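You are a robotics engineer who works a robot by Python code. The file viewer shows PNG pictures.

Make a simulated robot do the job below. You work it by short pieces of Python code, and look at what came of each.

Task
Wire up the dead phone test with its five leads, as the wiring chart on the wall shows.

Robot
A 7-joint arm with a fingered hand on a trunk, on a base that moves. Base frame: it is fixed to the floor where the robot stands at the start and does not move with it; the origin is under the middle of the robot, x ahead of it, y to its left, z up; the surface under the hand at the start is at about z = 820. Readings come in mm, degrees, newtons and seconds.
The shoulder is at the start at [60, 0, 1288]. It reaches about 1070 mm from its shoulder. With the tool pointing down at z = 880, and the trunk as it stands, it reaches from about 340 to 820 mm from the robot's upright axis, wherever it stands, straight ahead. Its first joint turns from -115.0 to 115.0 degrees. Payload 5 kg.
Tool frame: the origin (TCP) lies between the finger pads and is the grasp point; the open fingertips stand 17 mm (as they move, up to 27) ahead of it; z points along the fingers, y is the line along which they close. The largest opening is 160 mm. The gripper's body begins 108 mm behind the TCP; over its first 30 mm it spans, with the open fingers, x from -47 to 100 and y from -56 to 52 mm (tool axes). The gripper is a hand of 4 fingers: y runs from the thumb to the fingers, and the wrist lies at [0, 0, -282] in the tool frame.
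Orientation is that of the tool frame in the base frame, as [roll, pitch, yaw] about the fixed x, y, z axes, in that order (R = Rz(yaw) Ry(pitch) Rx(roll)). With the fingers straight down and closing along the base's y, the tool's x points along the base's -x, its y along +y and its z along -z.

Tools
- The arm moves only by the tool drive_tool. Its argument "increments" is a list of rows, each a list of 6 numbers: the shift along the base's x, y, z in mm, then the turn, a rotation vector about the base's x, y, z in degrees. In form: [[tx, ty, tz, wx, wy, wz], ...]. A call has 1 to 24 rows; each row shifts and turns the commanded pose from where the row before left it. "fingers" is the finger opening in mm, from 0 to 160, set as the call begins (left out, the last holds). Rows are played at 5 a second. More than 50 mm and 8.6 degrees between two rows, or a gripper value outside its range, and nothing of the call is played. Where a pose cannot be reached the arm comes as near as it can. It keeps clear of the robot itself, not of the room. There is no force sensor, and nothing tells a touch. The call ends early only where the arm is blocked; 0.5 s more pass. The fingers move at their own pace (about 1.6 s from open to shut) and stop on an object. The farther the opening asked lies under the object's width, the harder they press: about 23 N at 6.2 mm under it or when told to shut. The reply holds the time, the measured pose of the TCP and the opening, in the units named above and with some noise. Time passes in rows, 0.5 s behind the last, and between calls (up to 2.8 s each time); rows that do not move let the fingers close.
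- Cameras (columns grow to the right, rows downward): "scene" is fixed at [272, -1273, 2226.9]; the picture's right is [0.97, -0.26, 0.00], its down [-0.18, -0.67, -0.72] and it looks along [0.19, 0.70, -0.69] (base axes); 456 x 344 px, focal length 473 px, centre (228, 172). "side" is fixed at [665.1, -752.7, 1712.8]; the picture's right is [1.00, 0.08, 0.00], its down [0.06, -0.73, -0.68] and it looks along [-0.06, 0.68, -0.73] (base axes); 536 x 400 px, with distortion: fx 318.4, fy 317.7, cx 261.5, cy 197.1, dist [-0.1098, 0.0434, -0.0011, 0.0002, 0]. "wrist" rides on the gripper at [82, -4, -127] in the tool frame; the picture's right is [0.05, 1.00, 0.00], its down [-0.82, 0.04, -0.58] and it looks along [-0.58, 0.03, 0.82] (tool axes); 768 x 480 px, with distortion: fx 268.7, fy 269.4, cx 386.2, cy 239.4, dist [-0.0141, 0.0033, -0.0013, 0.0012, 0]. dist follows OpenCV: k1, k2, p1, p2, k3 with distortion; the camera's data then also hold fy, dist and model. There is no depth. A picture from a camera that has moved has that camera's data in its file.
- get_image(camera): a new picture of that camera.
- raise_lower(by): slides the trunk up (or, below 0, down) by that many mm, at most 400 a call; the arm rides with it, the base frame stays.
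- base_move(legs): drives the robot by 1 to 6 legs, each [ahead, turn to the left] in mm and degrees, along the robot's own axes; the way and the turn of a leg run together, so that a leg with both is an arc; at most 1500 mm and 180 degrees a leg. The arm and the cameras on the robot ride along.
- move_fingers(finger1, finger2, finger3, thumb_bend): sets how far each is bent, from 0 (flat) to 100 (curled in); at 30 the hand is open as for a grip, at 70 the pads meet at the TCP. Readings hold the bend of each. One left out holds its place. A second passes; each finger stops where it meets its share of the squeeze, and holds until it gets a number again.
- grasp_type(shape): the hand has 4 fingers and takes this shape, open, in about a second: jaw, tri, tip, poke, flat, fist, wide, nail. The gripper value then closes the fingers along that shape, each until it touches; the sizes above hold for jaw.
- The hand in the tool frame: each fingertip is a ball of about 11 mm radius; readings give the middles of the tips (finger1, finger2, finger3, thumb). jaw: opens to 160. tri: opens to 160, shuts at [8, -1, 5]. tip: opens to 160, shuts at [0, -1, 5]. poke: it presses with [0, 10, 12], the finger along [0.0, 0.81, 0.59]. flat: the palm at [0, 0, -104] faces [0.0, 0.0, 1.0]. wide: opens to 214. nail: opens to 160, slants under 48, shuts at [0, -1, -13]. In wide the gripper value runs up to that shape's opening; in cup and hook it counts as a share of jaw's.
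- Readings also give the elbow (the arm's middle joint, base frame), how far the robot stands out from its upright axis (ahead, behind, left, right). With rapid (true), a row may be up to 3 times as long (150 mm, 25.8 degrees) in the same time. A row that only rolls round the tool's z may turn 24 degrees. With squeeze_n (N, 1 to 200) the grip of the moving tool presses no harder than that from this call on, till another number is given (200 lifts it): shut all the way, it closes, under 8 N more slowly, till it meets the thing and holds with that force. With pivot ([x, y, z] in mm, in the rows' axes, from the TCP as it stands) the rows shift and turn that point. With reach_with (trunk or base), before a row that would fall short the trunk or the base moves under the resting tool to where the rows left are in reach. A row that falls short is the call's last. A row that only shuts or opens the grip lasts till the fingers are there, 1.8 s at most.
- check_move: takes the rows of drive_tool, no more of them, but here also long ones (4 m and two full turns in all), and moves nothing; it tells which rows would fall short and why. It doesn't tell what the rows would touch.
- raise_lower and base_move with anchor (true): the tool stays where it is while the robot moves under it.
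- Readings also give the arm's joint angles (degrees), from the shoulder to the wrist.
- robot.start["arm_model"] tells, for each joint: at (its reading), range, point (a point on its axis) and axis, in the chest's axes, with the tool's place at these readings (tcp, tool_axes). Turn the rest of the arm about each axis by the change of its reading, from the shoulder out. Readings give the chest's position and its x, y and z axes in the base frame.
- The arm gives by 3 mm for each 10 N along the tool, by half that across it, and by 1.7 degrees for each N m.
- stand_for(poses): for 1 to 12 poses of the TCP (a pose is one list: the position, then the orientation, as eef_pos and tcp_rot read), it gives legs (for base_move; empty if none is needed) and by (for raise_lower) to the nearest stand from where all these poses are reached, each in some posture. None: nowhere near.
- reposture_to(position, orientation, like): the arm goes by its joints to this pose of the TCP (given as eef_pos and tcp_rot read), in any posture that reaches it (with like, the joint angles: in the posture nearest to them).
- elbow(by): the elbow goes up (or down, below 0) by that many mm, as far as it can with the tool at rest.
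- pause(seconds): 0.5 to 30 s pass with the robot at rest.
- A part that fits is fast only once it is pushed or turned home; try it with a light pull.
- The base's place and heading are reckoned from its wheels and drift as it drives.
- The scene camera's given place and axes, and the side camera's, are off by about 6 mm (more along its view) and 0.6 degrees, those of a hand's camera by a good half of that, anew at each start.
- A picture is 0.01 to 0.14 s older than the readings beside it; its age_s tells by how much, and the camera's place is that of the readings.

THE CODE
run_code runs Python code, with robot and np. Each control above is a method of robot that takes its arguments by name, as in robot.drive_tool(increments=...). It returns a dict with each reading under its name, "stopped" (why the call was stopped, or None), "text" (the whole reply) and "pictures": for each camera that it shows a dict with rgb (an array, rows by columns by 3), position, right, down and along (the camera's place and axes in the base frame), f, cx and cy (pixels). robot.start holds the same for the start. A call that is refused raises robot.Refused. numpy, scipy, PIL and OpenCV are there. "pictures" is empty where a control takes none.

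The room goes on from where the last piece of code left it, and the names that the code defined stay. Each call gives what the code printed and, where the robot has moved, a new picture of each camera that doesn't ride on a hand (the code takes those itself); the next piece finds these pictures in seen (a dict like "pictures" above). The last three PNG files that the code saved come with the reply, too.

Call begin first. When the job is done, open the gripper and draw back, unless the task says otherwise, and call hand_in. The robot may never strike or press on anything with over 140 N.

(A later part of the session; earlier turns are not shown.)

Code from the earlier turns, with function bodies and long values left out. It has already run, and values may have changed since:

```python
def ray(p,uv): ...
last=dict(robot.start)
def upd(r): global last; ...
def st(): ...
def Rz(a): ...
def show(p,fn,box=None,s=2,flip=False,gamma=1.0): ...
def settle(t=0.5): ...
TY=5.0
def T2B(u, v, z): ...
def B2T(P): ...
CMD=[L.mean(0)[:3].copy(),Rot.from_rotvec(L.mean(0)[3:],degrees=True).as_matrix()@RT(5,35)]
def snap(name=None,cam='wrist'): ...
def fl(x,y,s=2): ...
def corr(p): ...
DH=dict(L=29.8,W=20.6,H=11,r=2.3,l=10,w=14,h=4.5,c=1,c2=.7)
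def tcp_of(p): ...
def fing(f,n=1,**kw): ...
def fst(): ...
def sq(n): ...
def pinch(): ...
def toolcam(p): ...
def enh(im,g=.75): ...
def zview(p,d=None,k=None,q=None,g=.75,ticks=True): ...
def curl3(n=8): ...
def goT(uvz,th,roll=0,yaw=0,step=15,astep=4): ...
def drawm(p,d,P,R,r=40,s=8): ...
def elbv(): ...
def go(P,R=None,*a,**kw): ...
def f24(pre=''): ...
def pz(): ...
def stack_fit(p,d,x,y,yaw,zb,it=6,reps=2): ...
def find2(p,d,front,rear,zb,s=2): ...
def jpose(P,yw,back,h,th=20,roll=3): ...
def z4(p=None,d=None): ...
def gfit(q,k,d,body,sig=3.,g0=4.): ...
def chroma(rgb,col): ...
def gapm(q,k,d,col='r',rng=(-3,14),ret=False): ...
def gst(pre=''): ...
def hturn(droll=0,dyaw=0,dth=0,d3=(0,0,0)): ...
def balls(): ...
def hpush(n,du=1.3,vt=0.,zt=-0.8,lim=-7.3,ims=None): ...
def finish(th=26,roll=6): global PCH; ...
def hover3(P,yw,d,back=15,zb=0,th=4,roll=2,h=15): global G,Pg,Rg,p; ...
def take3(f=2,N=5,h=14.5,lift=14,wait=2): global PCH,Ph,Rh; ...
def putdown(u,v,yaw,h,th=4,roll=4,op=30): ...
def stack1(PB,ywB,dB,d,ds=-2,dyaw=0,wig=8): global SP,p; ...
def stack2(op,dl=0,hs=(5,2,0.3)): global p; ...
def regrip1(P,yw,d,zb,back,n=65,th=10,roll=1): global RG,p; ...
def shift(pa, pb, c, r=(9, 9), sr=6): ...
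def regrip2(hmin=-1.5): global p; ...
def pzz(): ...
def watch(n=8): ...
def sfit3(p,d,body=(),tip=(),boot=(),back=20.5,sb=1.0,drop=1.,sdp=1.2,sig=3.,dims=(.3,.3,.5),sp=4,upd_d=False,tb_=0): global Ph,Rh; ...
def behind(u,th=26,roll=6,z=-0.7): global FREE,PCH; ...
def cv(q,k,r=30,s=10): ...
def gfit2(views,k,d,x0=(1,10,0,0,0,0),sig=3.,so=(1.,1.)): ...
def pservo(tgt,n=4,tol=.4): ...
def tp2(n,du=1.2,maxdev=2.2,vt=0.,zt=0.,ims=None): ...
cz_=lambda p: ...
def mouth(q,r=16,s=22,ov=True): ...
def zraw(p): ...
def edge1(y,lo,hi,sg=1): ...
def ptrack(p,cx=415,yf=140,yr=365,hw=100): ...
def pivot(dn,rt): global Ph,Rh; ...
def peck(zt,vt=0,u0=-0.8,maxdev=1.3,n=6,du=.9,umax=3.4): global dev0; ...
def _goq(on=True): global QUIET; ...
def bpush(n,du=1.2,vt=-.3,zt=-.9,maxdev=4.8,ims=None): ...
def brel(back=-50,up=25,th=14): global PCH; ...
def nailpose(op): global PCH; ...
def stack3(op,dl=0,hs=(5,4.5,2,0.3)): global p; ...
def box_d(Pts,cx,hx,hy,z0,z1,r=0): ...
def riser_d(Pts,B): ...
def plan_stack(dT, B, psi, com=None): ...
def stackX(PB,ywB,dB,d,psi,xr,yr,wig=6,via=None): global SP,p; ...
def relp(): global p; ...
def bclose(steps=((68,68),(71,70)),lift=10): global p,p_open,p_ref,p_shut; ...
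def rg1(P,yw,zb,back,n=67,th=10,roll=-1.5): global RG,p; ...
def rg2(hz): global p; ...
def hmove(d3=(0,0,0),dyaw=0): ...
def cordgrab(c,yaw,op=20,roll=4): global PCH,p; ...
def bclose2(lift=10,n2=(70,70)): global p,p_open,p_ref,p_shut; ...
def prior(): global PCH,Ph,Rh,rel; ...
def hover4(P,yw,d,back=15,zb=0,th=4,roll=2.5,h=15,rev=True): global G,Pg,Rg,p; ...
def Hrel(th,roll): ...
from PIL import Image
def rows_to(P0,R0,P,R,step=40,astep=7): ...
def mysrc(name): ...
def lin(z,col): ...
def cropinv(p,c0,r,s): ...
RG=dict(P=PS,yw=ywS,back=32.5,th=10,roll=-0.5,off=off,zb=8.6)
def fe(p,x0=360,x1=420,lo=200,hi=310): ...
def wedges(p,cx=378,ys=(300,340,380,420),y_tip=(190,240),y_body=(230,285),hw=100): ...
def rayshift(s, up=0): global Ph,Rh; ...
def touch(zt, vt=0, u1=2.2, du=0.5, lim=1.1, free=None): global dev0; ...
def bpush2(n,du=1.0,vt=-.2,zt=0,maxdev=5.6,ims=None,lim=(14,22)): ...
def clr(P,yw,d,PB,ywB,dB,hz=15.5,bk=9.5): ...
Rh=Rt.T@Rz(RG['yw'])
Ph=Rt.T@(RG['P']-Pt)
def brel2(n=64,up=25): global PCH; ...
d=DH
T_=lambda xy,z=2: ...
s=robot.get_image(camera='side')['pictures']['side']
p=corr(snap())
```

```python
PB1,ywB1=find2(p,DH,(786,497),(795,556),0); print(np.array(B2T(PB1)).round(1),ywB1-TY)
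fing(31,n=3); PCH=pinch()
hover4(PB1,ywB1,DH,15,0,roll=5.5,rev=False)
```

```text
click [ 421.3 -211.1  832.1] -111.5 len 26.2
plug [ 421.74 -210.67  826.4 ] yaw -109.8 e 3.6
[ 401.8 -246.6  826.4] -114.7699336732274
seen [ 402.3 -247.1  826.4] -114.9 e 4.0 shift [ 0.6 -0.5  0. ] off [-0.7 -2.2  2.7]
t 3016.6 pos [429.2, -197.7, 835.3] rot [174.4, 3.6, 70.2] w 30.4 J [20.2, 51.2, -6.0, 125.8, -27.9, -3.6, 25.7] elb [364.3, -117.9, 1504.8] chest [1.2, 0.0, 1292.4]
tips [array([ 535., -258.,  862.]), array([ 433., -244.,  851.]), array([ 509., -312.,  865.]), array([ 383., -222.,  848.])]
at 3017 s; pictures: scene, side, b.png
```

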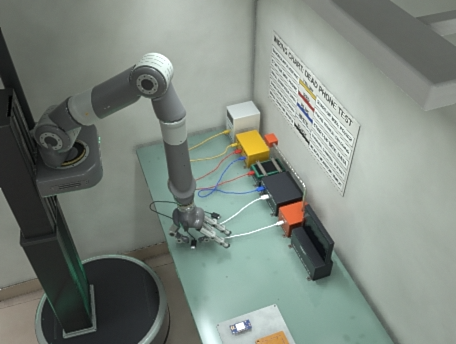

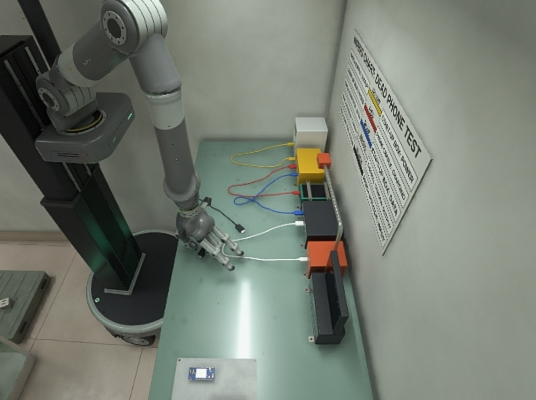

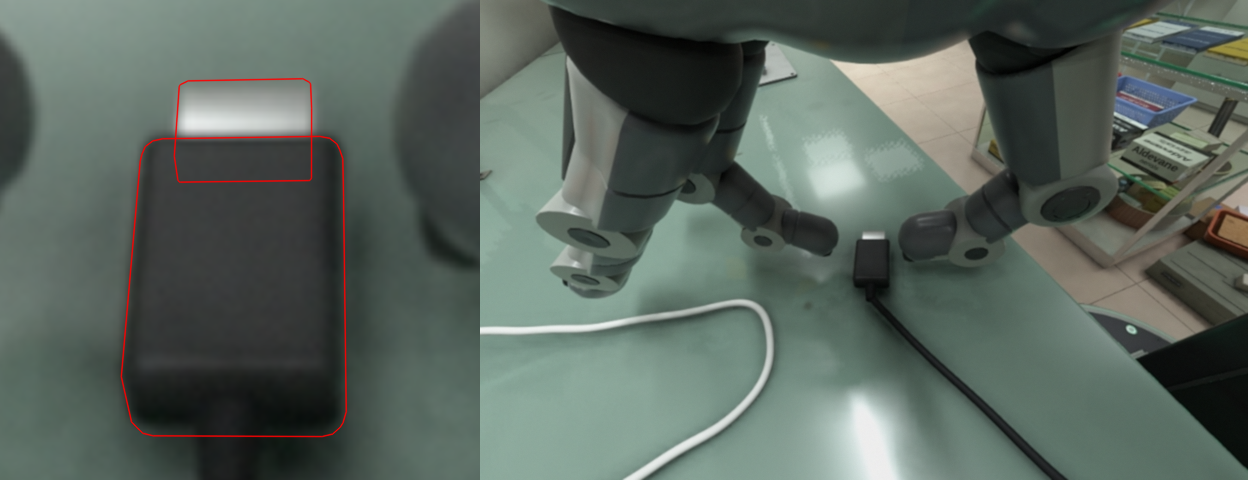

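```python
take3(4,5,15.5); a1=np.array(Image.open('a.png'))
goT((410,-232,864),4,5.5,-112,step=8); goT((440,-190,866),4,5.5,-85,step=8,astep=3); goT((462,-148,862),4,5.5,-60,step=8,astep=3); goT((470,-160,856),4,5.5,-58,step=6,astep=3); settle()
p=corr(snap()); show(p,'w.png',None,2,True); fst()
```

```text
dz 1.0 h 16.8
w 14.5 [11.0, 72.0, 11.0, 56.0]
w 13.1
  z [428.5, -197.2, 838.0] w 13.1 [22.0, 72.0, 22.0, 56.0] [[29.4, 101.2, 1.6], [0.5, 15.8, -12.4], [-29.5, 100.1, 1.8], [0.0, -21.0, -14.1]]
  z [483.2, -117.0, 845.1] w 13.1 [22.0, 72.0, 22.0, 56.0] [[29.4, 101.2, 1.6], [0.5, 15.8, -12.4], [-29.5, 100.1, 1.8], [0.0, -21.0, -14.1]]
at 3034 s; pictures: scene, side, a.png, w.png
```

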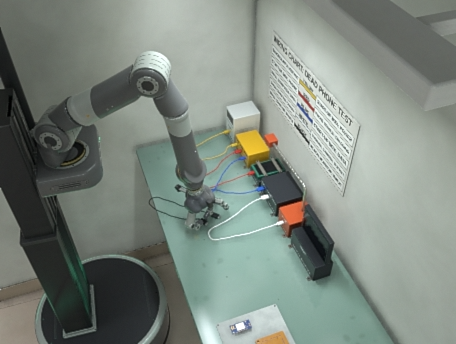

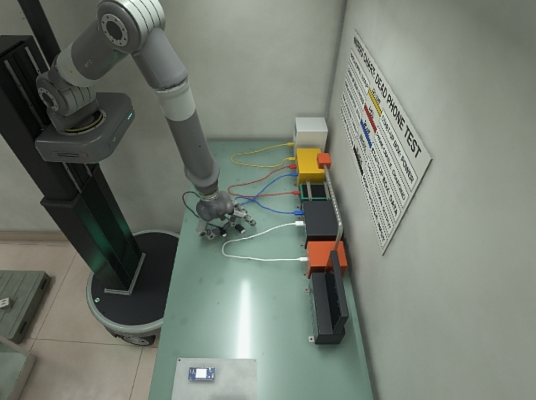

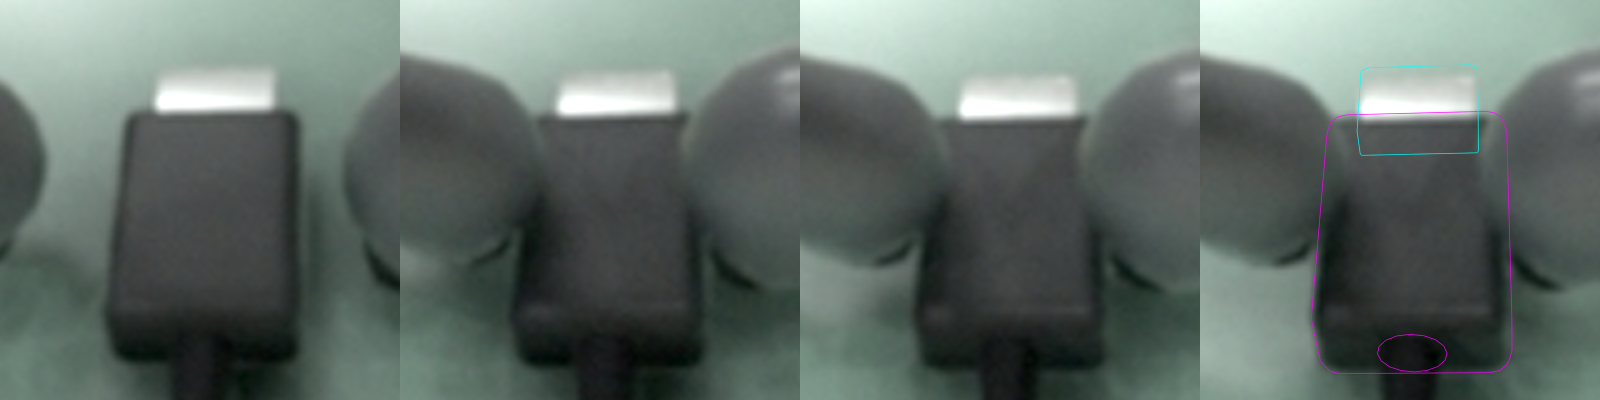

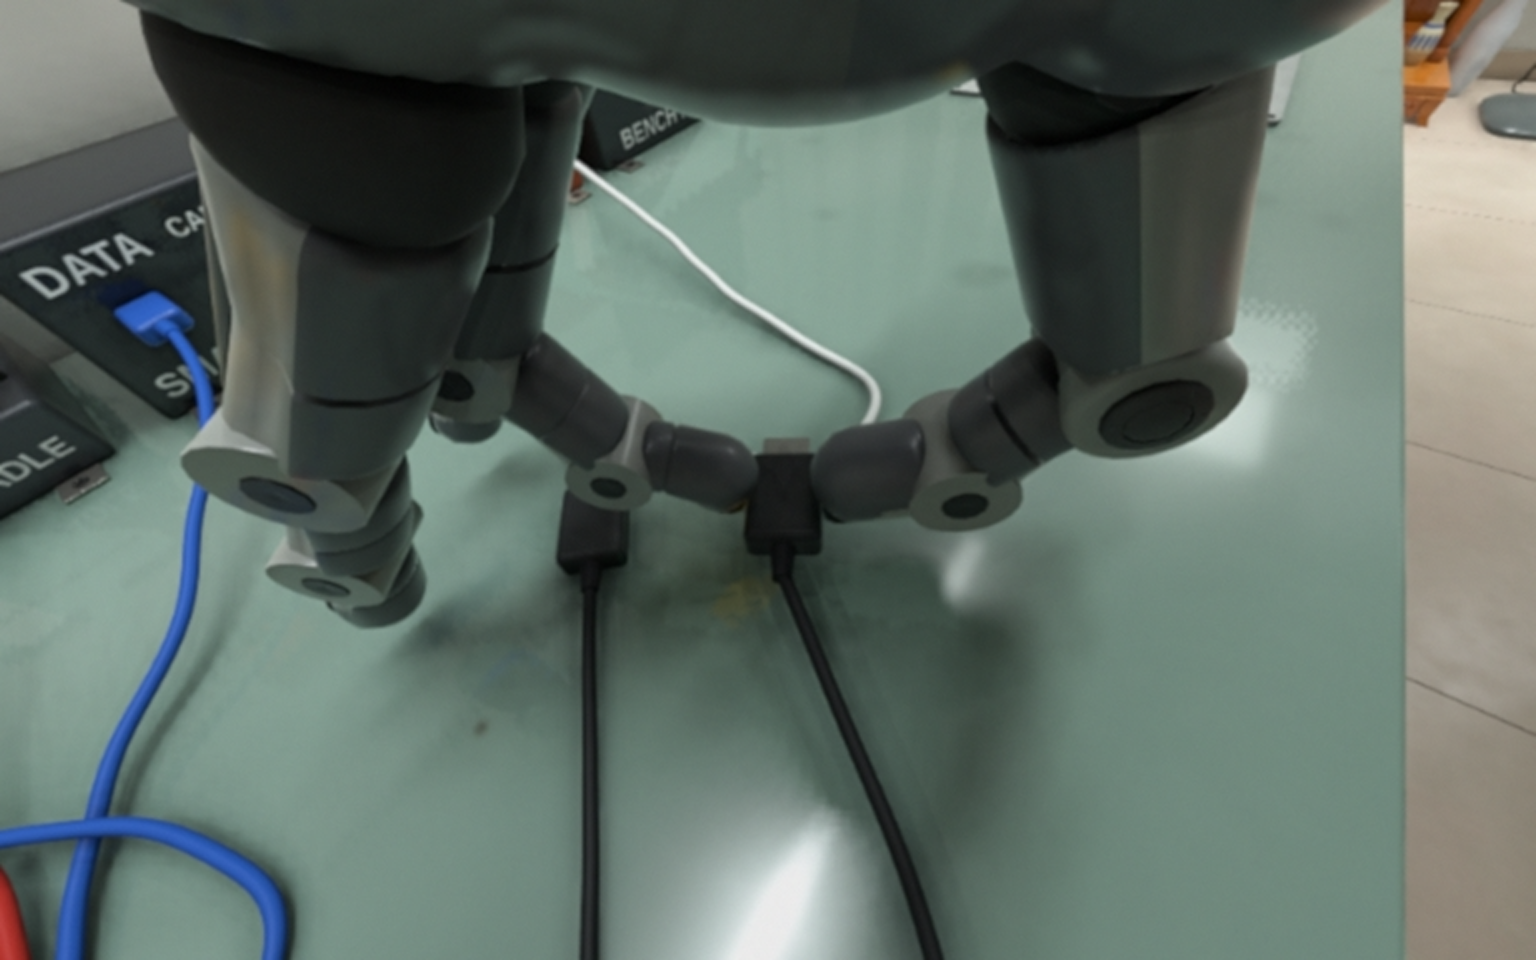

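```python
putdown(470,-160,-60,16.3,roll=5.5,op=31)
p=corr(snap()); c_=T2B(470,-160,0)+Rz(TY-60)[:,0]*15; PB1,ywB1,e=stack_fit(p,DH,c_[0],c_[1],TY-60,0,reps=3); print(np.array(B2T(PB1)).round(1),ywB1-TY,e)
Image.fromarray(drawm(p,DH,PB1,Rz(ywB1),r=40,s=6)).save('a.png')
goT((512,-128,870),4,4,-50,step=10); settle(); p=corr(snap()); show(p,'w.png',None,2,True)
```

```text
h 18.0
[ 478.4 -175.2  826.4] -59.980394826449604 3.2279000983995987
at 3044 s; pictures: scene, side, a.png, w.png
```

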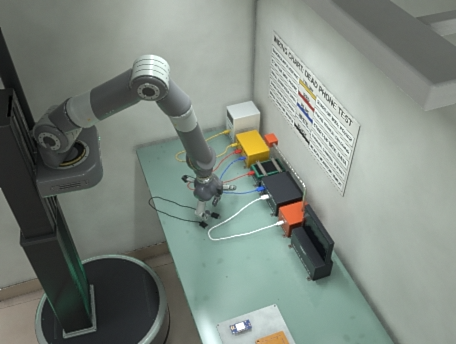

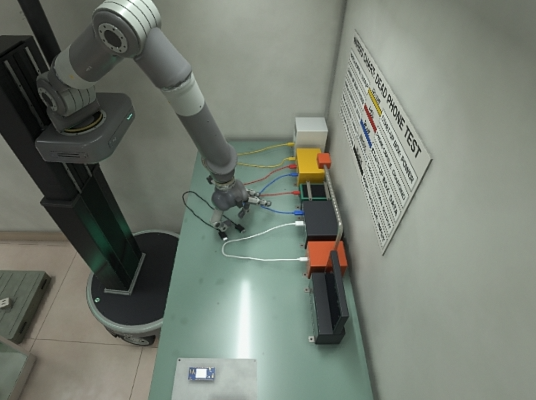

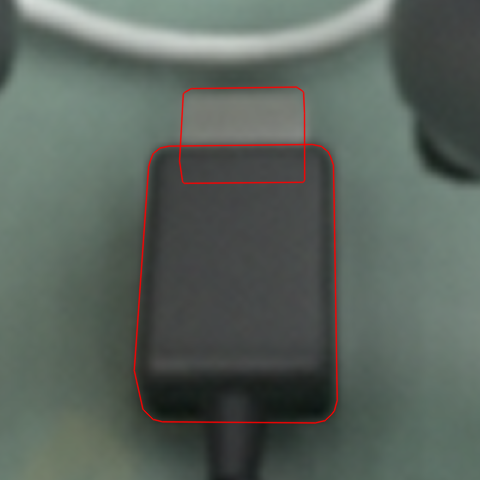

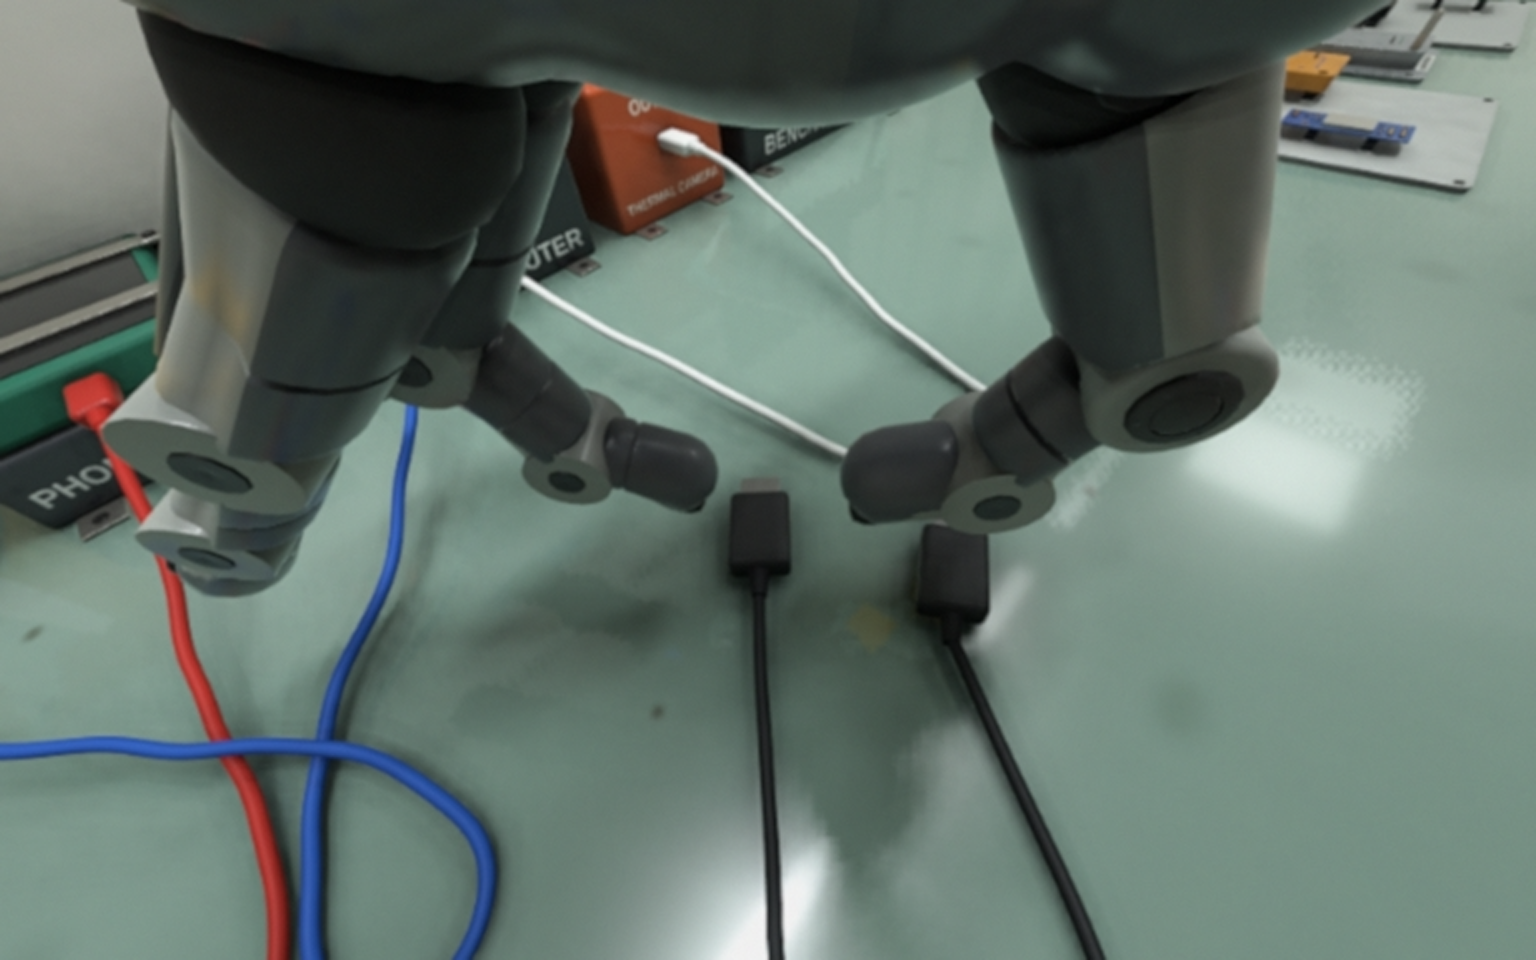

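```python
PB2,ywB2=find2(p,DH,(760,492),(760,560),0); print(np.array(B2T(PB2)).round(1),ywB2-TY)
print('P1 rel P2',(Rz(ywB2).T@(PB1-PB2)).round(1))
tc=toolcam(p)
def onx(px,x):
    o,r=ray(tc,fl(*px)); return (o+r*(x-o[0])/r[0]).round(1)
print('thumb joint',onx((997,507),13),'edge right',onx((1054,497),13),'bottom',onx((990,533),13),'finger joint',onx((567,481),11),'bottom',onx((570,504),11))
print(last['fingertips'])
```

```text
click [547.6 -96.9 832.1] -41.6 len 27.5
plug [548.14 -96.72 826.4 ] yaw -42.2 e 2.5
[ 537.6 -144.1  826.4] -47.23169270739683
P1 rel P2 [-17.4 -64.6   0. ]
thumb joint [ 13.  -51.2 -23. ] edge right [ 13.  -62.1 -28. ] bottom [ 13.  -53.7 -11.2] finger joint [ 11.   49.3 -23.4] bottom [ 11.   51.6 -13.2]
[[31.0, 125.0, -14.2], [-0.2, 25.6, -11.4], [-29.7, 124.9, -14.9], [0.3, -28.5, -15.1]]
at 3044 s; pictures: none, as the robot has not moved
```

```python
fing(29,n=3); PCH=pinch()
hover4(PB2,ywB2,DH,15,0,roll=2.5,rev=False)
take3(4,5,16.3); p=corr(snap()); show(p,'w.png',None,2,True)
```

```text
seen [ 537.6 -142.9  826.4] -47.1 e 3.1 shift [-0.2  1.2  0. ] off [-0.   0.3  2. ]
t 3047.9 pos [538.5, -83.7, 836.3] rot [176.8, 3.5, 137.7] w 29.9 J [25.9, 55.3, 17.2, 113.4, -62.8, 17.4, -11.7] elb [371.0, -140.0, 1480.1] chest [0.3, -0.6, 1292.6]
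tips [array([598., -25., 856.]), array([ 547., -114.,  850.]), array([639., -69., 859.]), array([ 508., -150.,  848.])]
dz 3.5 h 18.3
w 15.0 [10.0, 72.0, 10.0, 57.0]
w 13.5
  z [535.9, -86.7, 838.2] w 13.5 [22.0, 72.0, 23.0, 57.0] [[29.7, 101.2, 1.2], [0.4, 16.2, -11.9], [-30.1, 100.2, 1.7], [0.2, -19.2, -13.8]]
at 3059 s; pictures: scene, side, b.png, a.png, w.png
```

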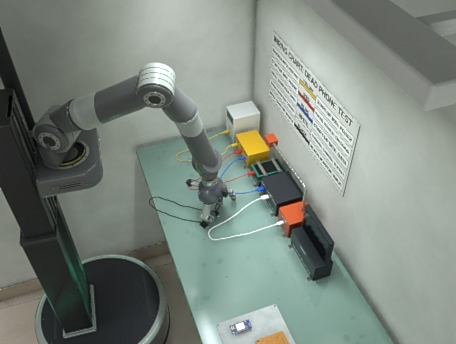

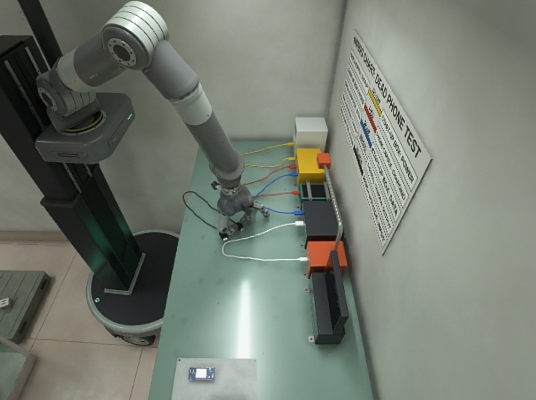

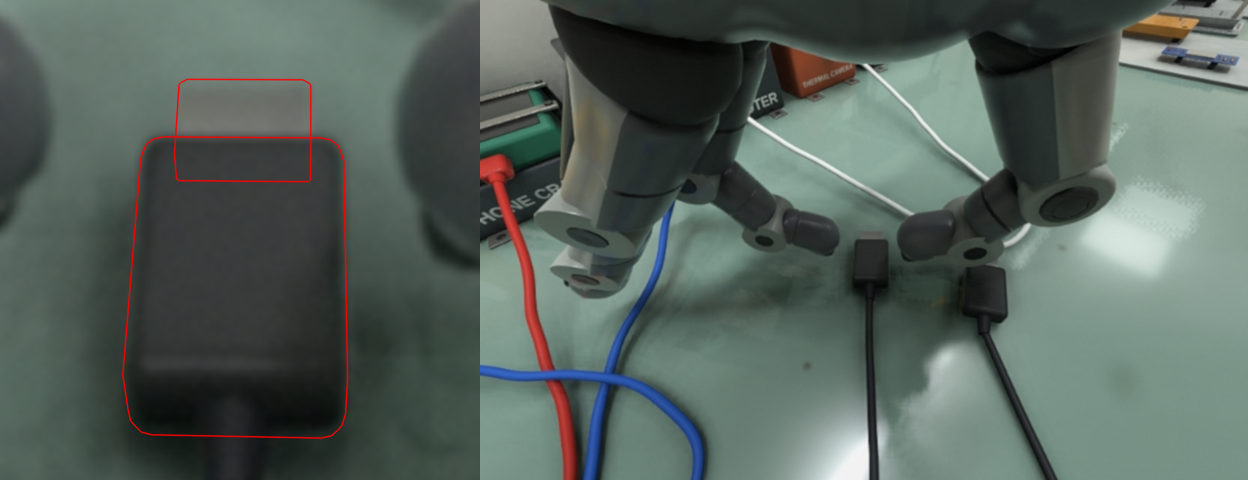

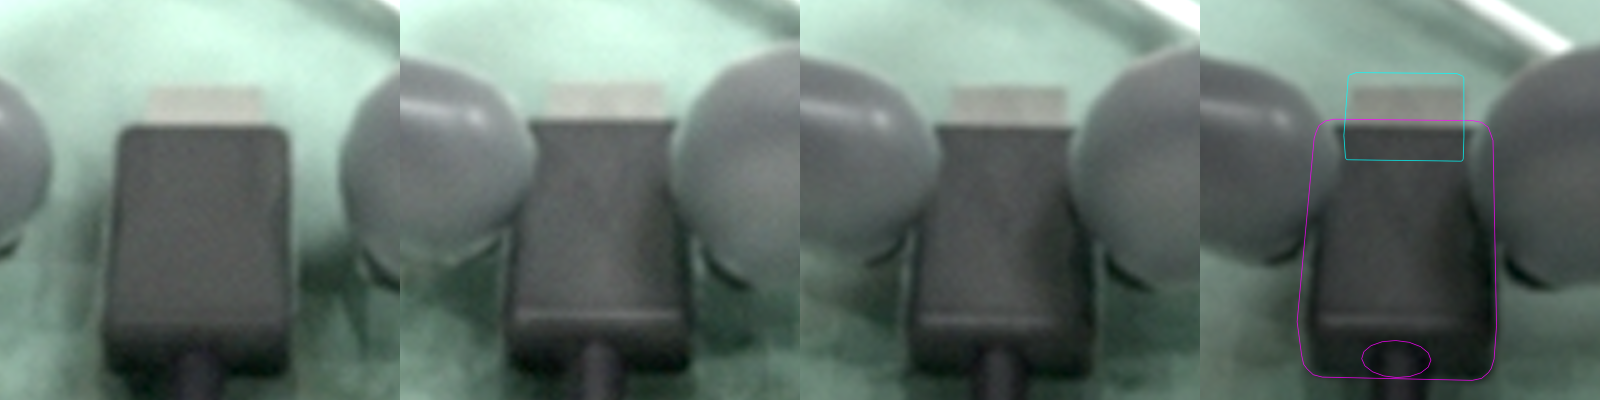

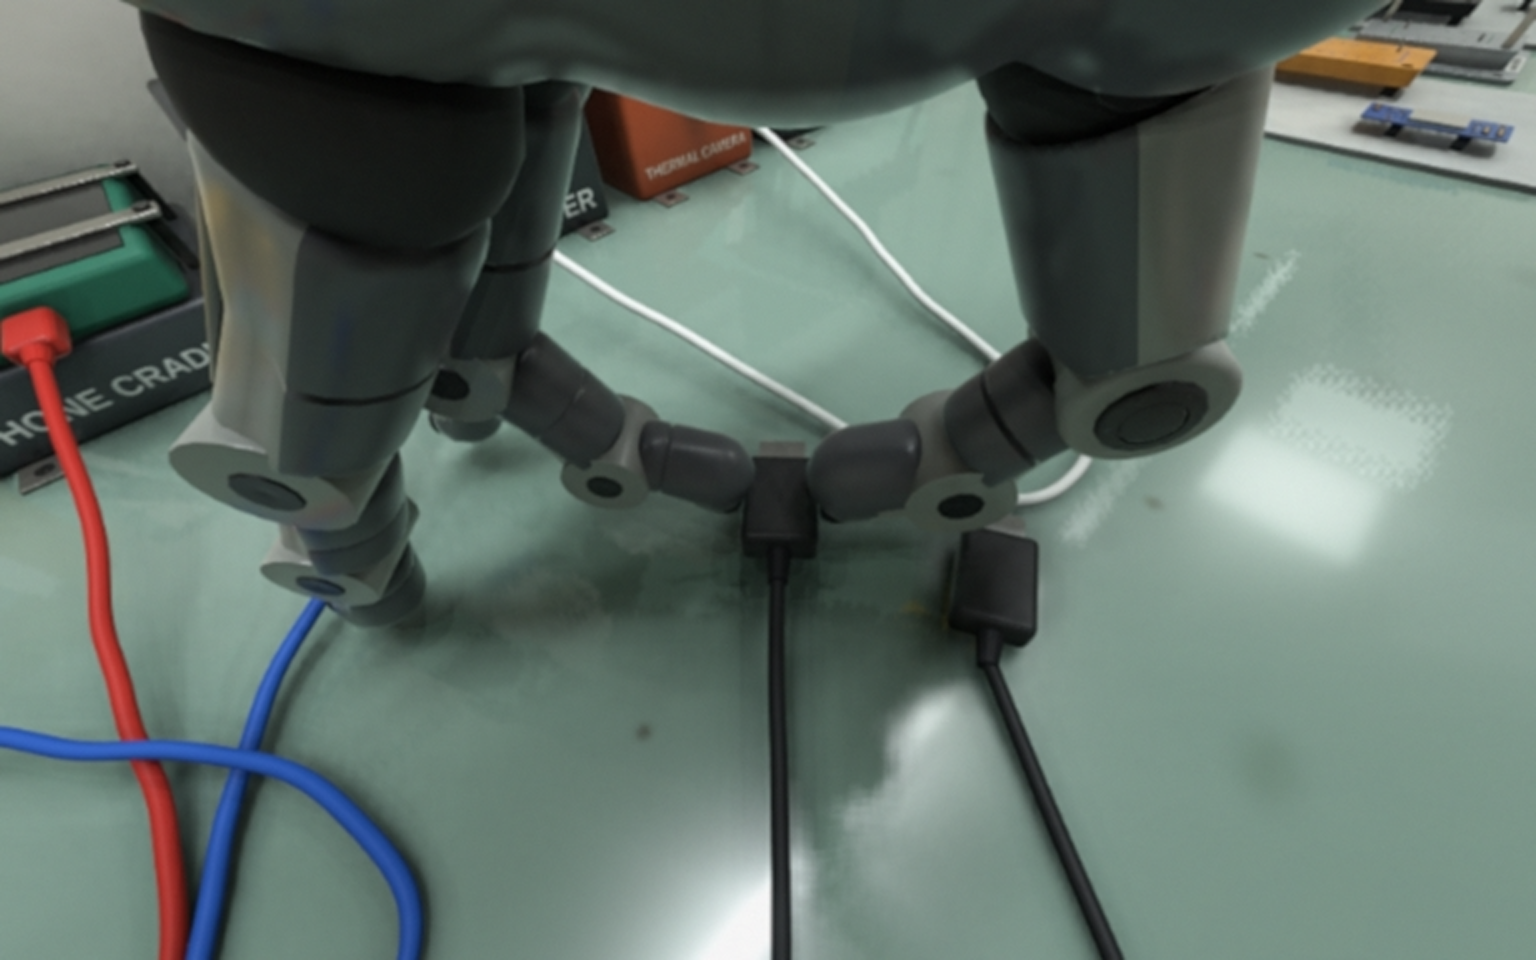

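```python
Ph+=Rh@np.array([0.7,-.5,-2.0])
PB1,ywB1,e=stack_fit(p,DH,PB1[0],PB1[1],ywB1,0,reps=3); print(np.array(B2T(PB1)).round(1),ywB1-TY,e)
Image.fromarray(drawm(p,DH,PB1,Rz(ywB1),r=45,s=6)).save('a.png'); print(plan_stack(DH,DH,0))
goT((525,-130,868),4,2.5,-47,step=8); goT((470,-140,868),4,2.5,-58,step=8,astep=3)
stackX(PB1,ywB1,DH,DH,0,-35.3,0,wig=10); show(p,'w.png',None,2,True); st()
```

```text
[ 478.8 -174.7  826.4] -62.73480920661347 5.366156641488337
(np.float64(6.3103594886183245), np.float64(-36.5), np.float64(-0.5), np.float64(2.2), np.float64(6.7))
rel [ 0.7  0.9 11.8]
 3064.5 [22.0, 72.0, 23.0, 57.0] [  0.4  16.2 -11.9] [  0.2 -19.2 -13.8] gap 11.5
t 3064.5 pos [482.5, -114.1, 850.3] rot [176.9, 3.5, 122.7] w 13.5 J [21.6, 49.6, 7.1, 122.4, -58.2, 7.3, 4.2] elb [357.6, -112.0, 1516.2] chest [-1.5, -0.5, 1292.6]
at 3064 s; pictures: scene, side, a.png, b.png, w.png
```

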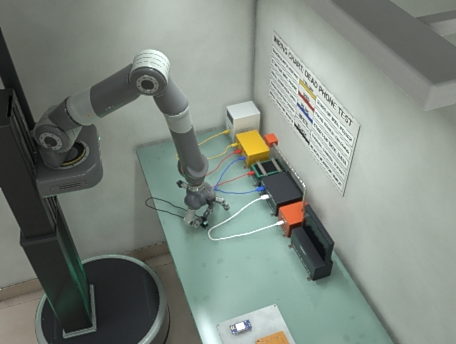

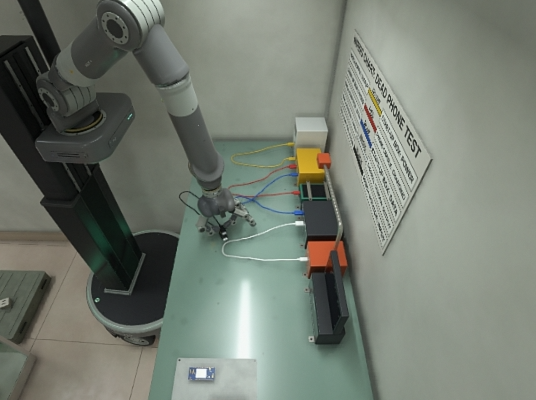

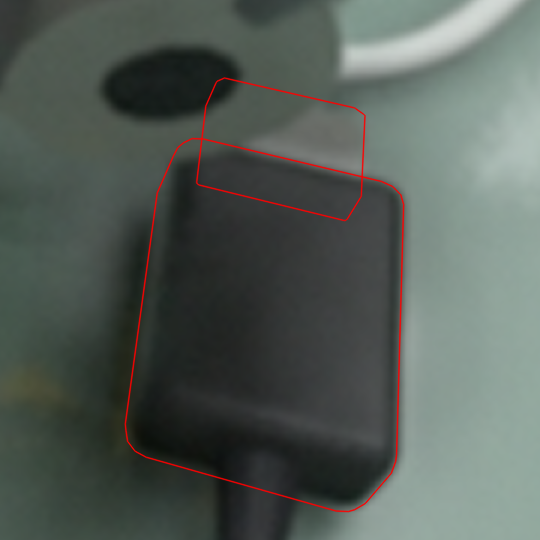

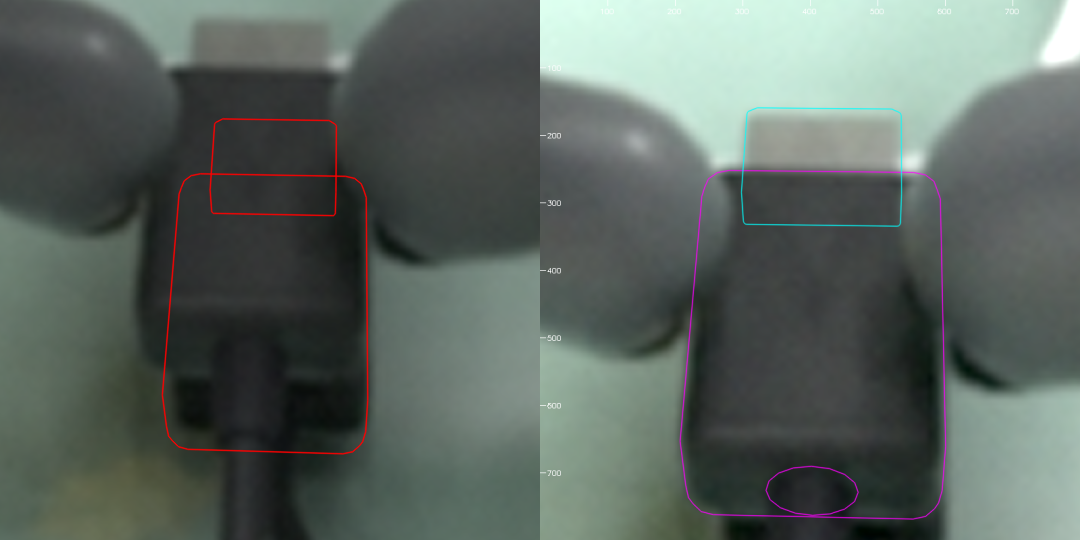

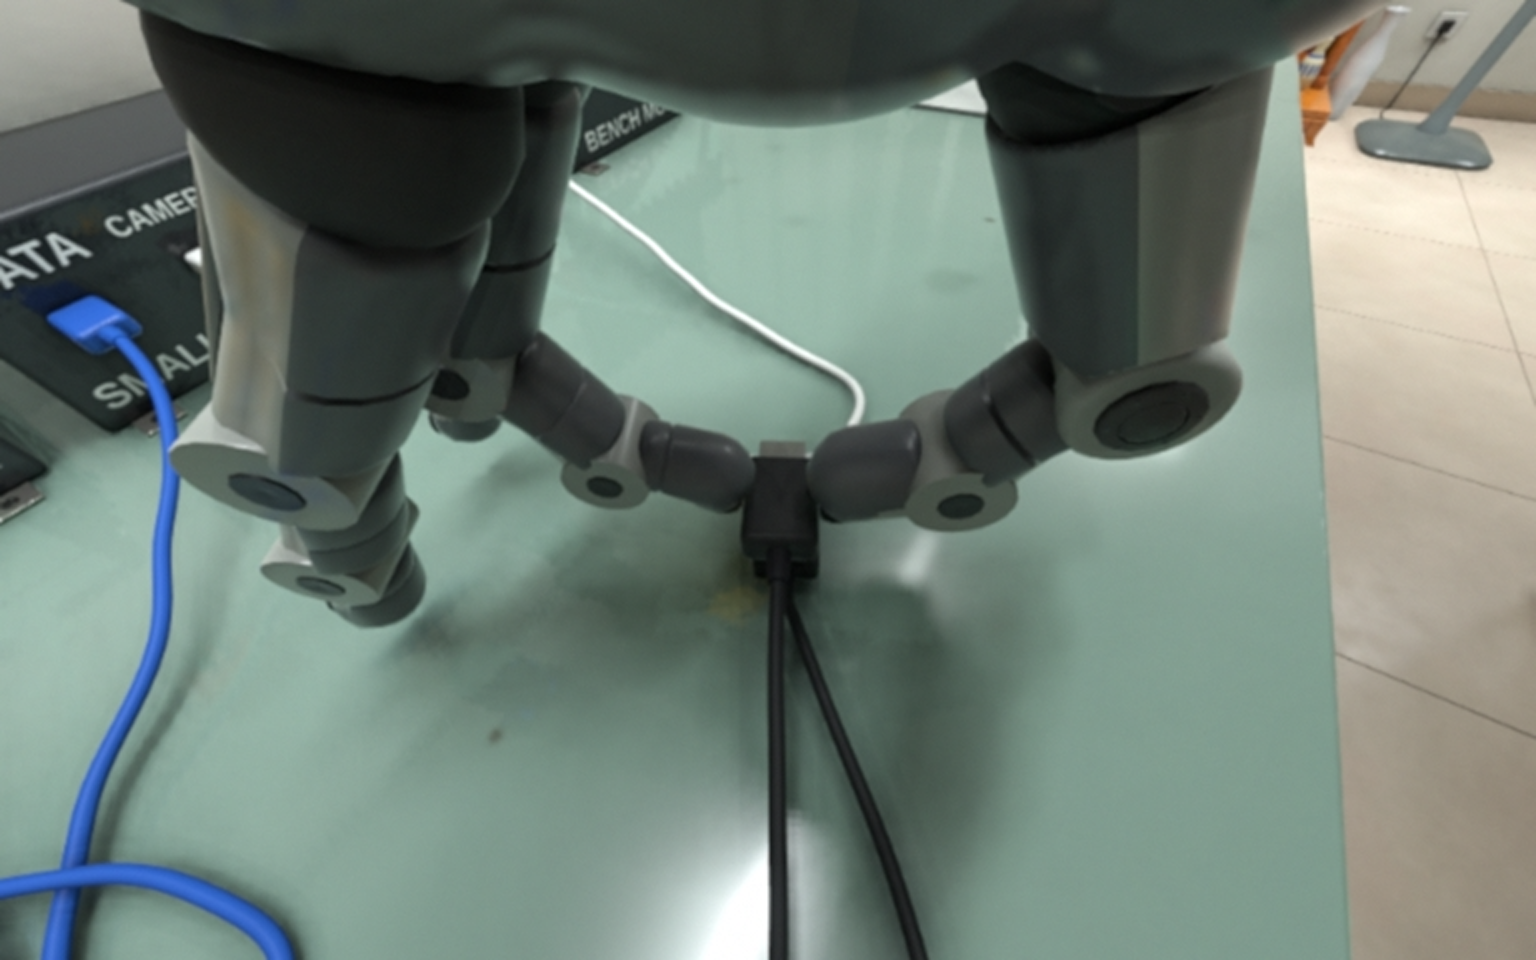

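```python
sh=Rz(ywB1)@np.array([0.8,-.3,0]); SP['Pw']=SP['Pw']+sh; PB1=PB1+sh
stack3(19,hs=(6,2,0.6)); a1=np.array(Image.open('a.png'))
fing(31,n=5); settle(); a2=z4(); Image.fromarray(np.hstack([a1,a2])).save('a.png')
go(CMD[0]+[0,0,25],CMD[1],step=6); sq(200); settle(); p=corr(snap())
PS=SP['Pw'].copy(); ywS=ywB1
Image.fromarray(np.hstack([drawm(p,DH,PS,Rz(ywS),r=36,s=8),enh(drawm(p,DH,PB1,Rz(ywB1),r=36,s=8).astype(np.float32),.6)])).save('b.png')
```

```text
6 [-0.3 -0.8  5.6] 13.5
2 [-0.4  1.8  1.2] 13.5
0.6 [-1.7  0.8  0.6] 13.5
at 3075 s; pictures: scene, side, w.png, a.png, b.png
```

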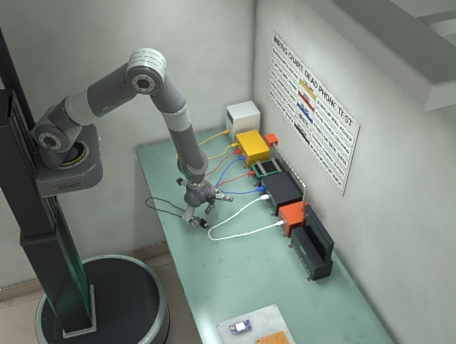

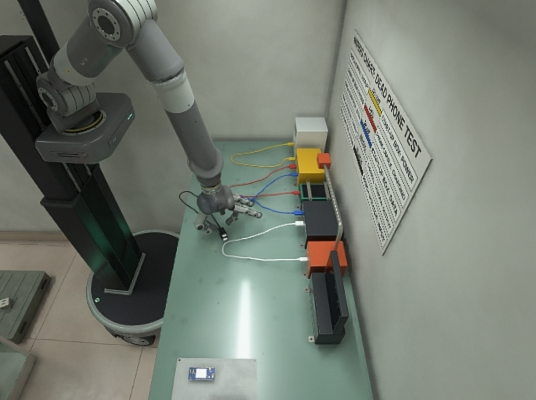

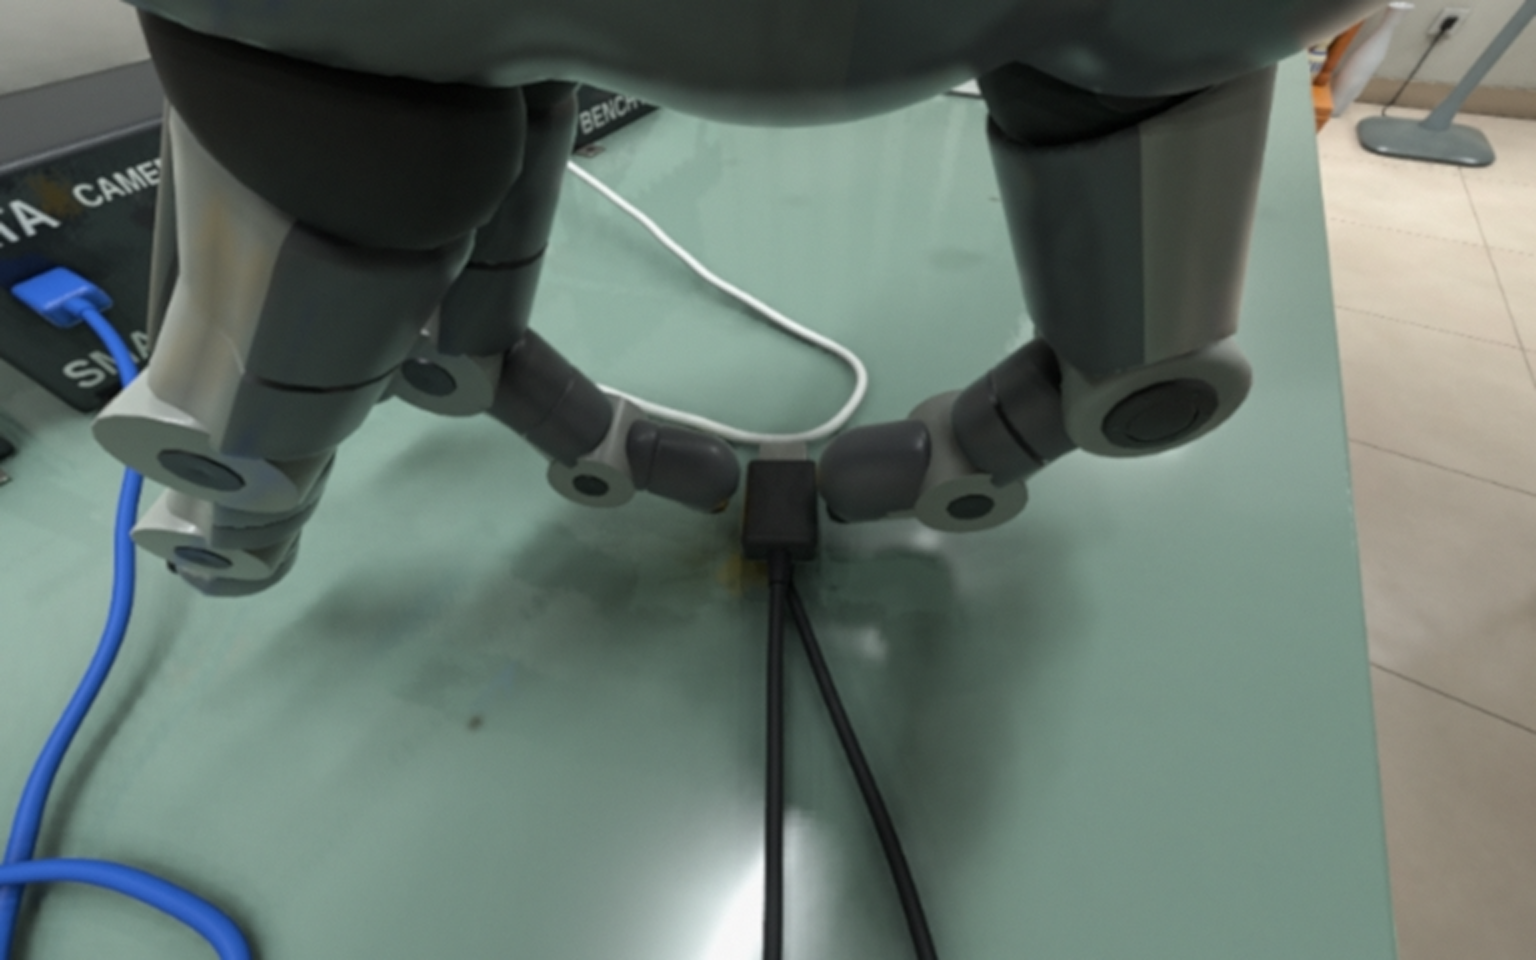

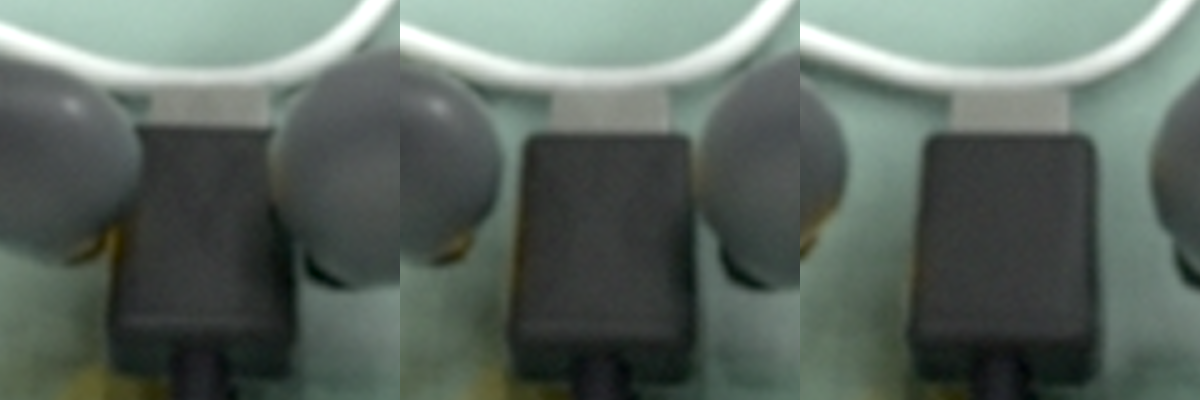

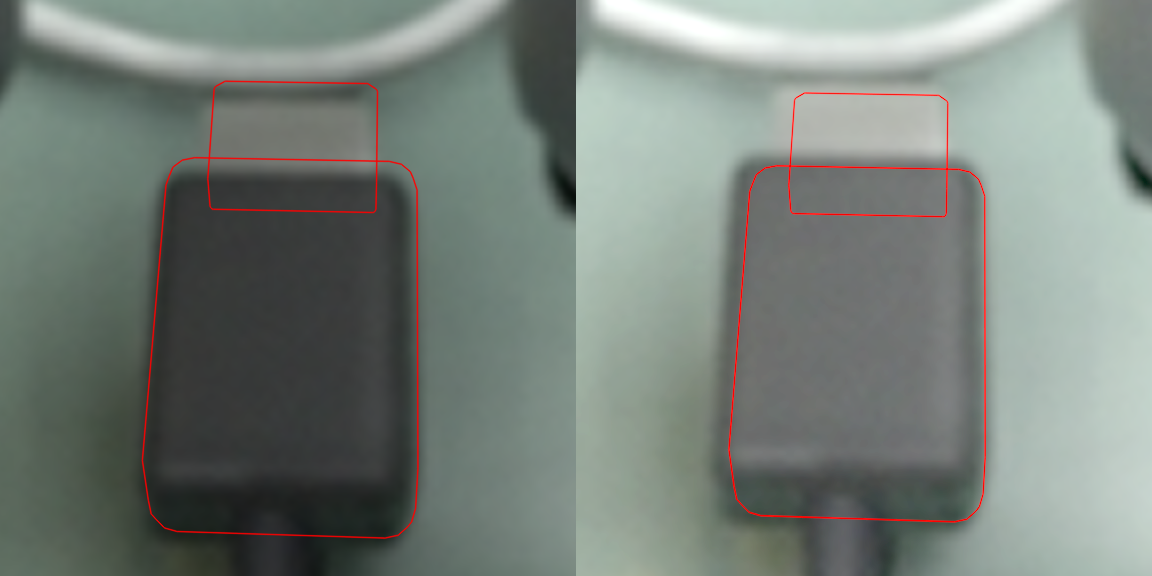

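```python
ZC=np.array([378,252]); k='scr'
P,yw,e=stack_fit(p,DH,PS[0]-.5,PS[1]+.8,ywS,10.8); print((Rz(ywS).T@(P-PS)).round(1),yw-ywS,e)
regrip1(P,yw,DH,10.8,40.3,n=66,th=10,roll=-1.5)
curl3(4); upd(robot.move_fingers(finger2=67,thumb_bend=67)); f24()
rg2(16.6)
Pt,Rt=tcp_of(p); Rh=Rt.T@Rz(RG['yw']); Ph=Rt.T@(RG['P']-Pt)
Image.fromarray(np.hstack([zview(p),zview(p,d)])).save('a.png'); st()
```

```text
[-0.8  0.5 -0.4] 0.8780225640474768 3.001670371302221
  z [482.1, -113.9, 903.4] w 136.4 [0.0, 66.0, 92.0, 66.0] [[30.2, 126.4, -15.9], [0.0, 19.4, 6.5], [-30.2, -25.4, -34.2], [-0.7, -20.6, 3.9]]
[0.08 0.35 0.  ] -1.2021666443789627 3.41911835606004 off [-0.14 -0.58  3.83]
t 3091.1 pos [465.2, -92.5, 861.2] rot [-179.1, 9.9, 123.6] w 136.4 J [-4.1, 48.2, -11.9, 127.5, -59.5, -0.4, 22.9] elb [370.5, 16.3, 1519.5] chest [0.3, -1.0, 1292.7]
curl3 1  z [465.2, -92.5, 861.2] w 136.4 [0.0, 66.0, 100.0, 66.0] [[30.2, 126.4, -15.9], [0.0, 19.4, 6.5], [-30.3, -24.9, -52.8], [-0.7, -20.6, 3.9]]
 3092.9 [0.0, 67.0, 100.0, 66.0] [ 0.1 16.8  6.2] [ -0.4 -18.6   3.6] gap 11.5
pinch rel shoulder [-39.5   0.3   8.7]
z 15.5
pinch rel shoulder [-40.2   0.    0.7]
 3104.7 [0.0, 67.0, 100.0, 66.0] [ 0.1 16.8  6.2] [ -0.4 -18.6   3.6] gap 11.5
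t 3104.7 pos [467.2, -89.8, 841.4] rot [-179.0, 9.9, 122.4] w 134.6 J [-6.9, 51.6, -14.1, 125.9, -56.8, -3.1, 24.6] elb [385.9, 28.7, 1502.1] chest [0.4, -0.9, 1292.7]
at 3105 s; pictures: scene, side, b.png, a.png
```

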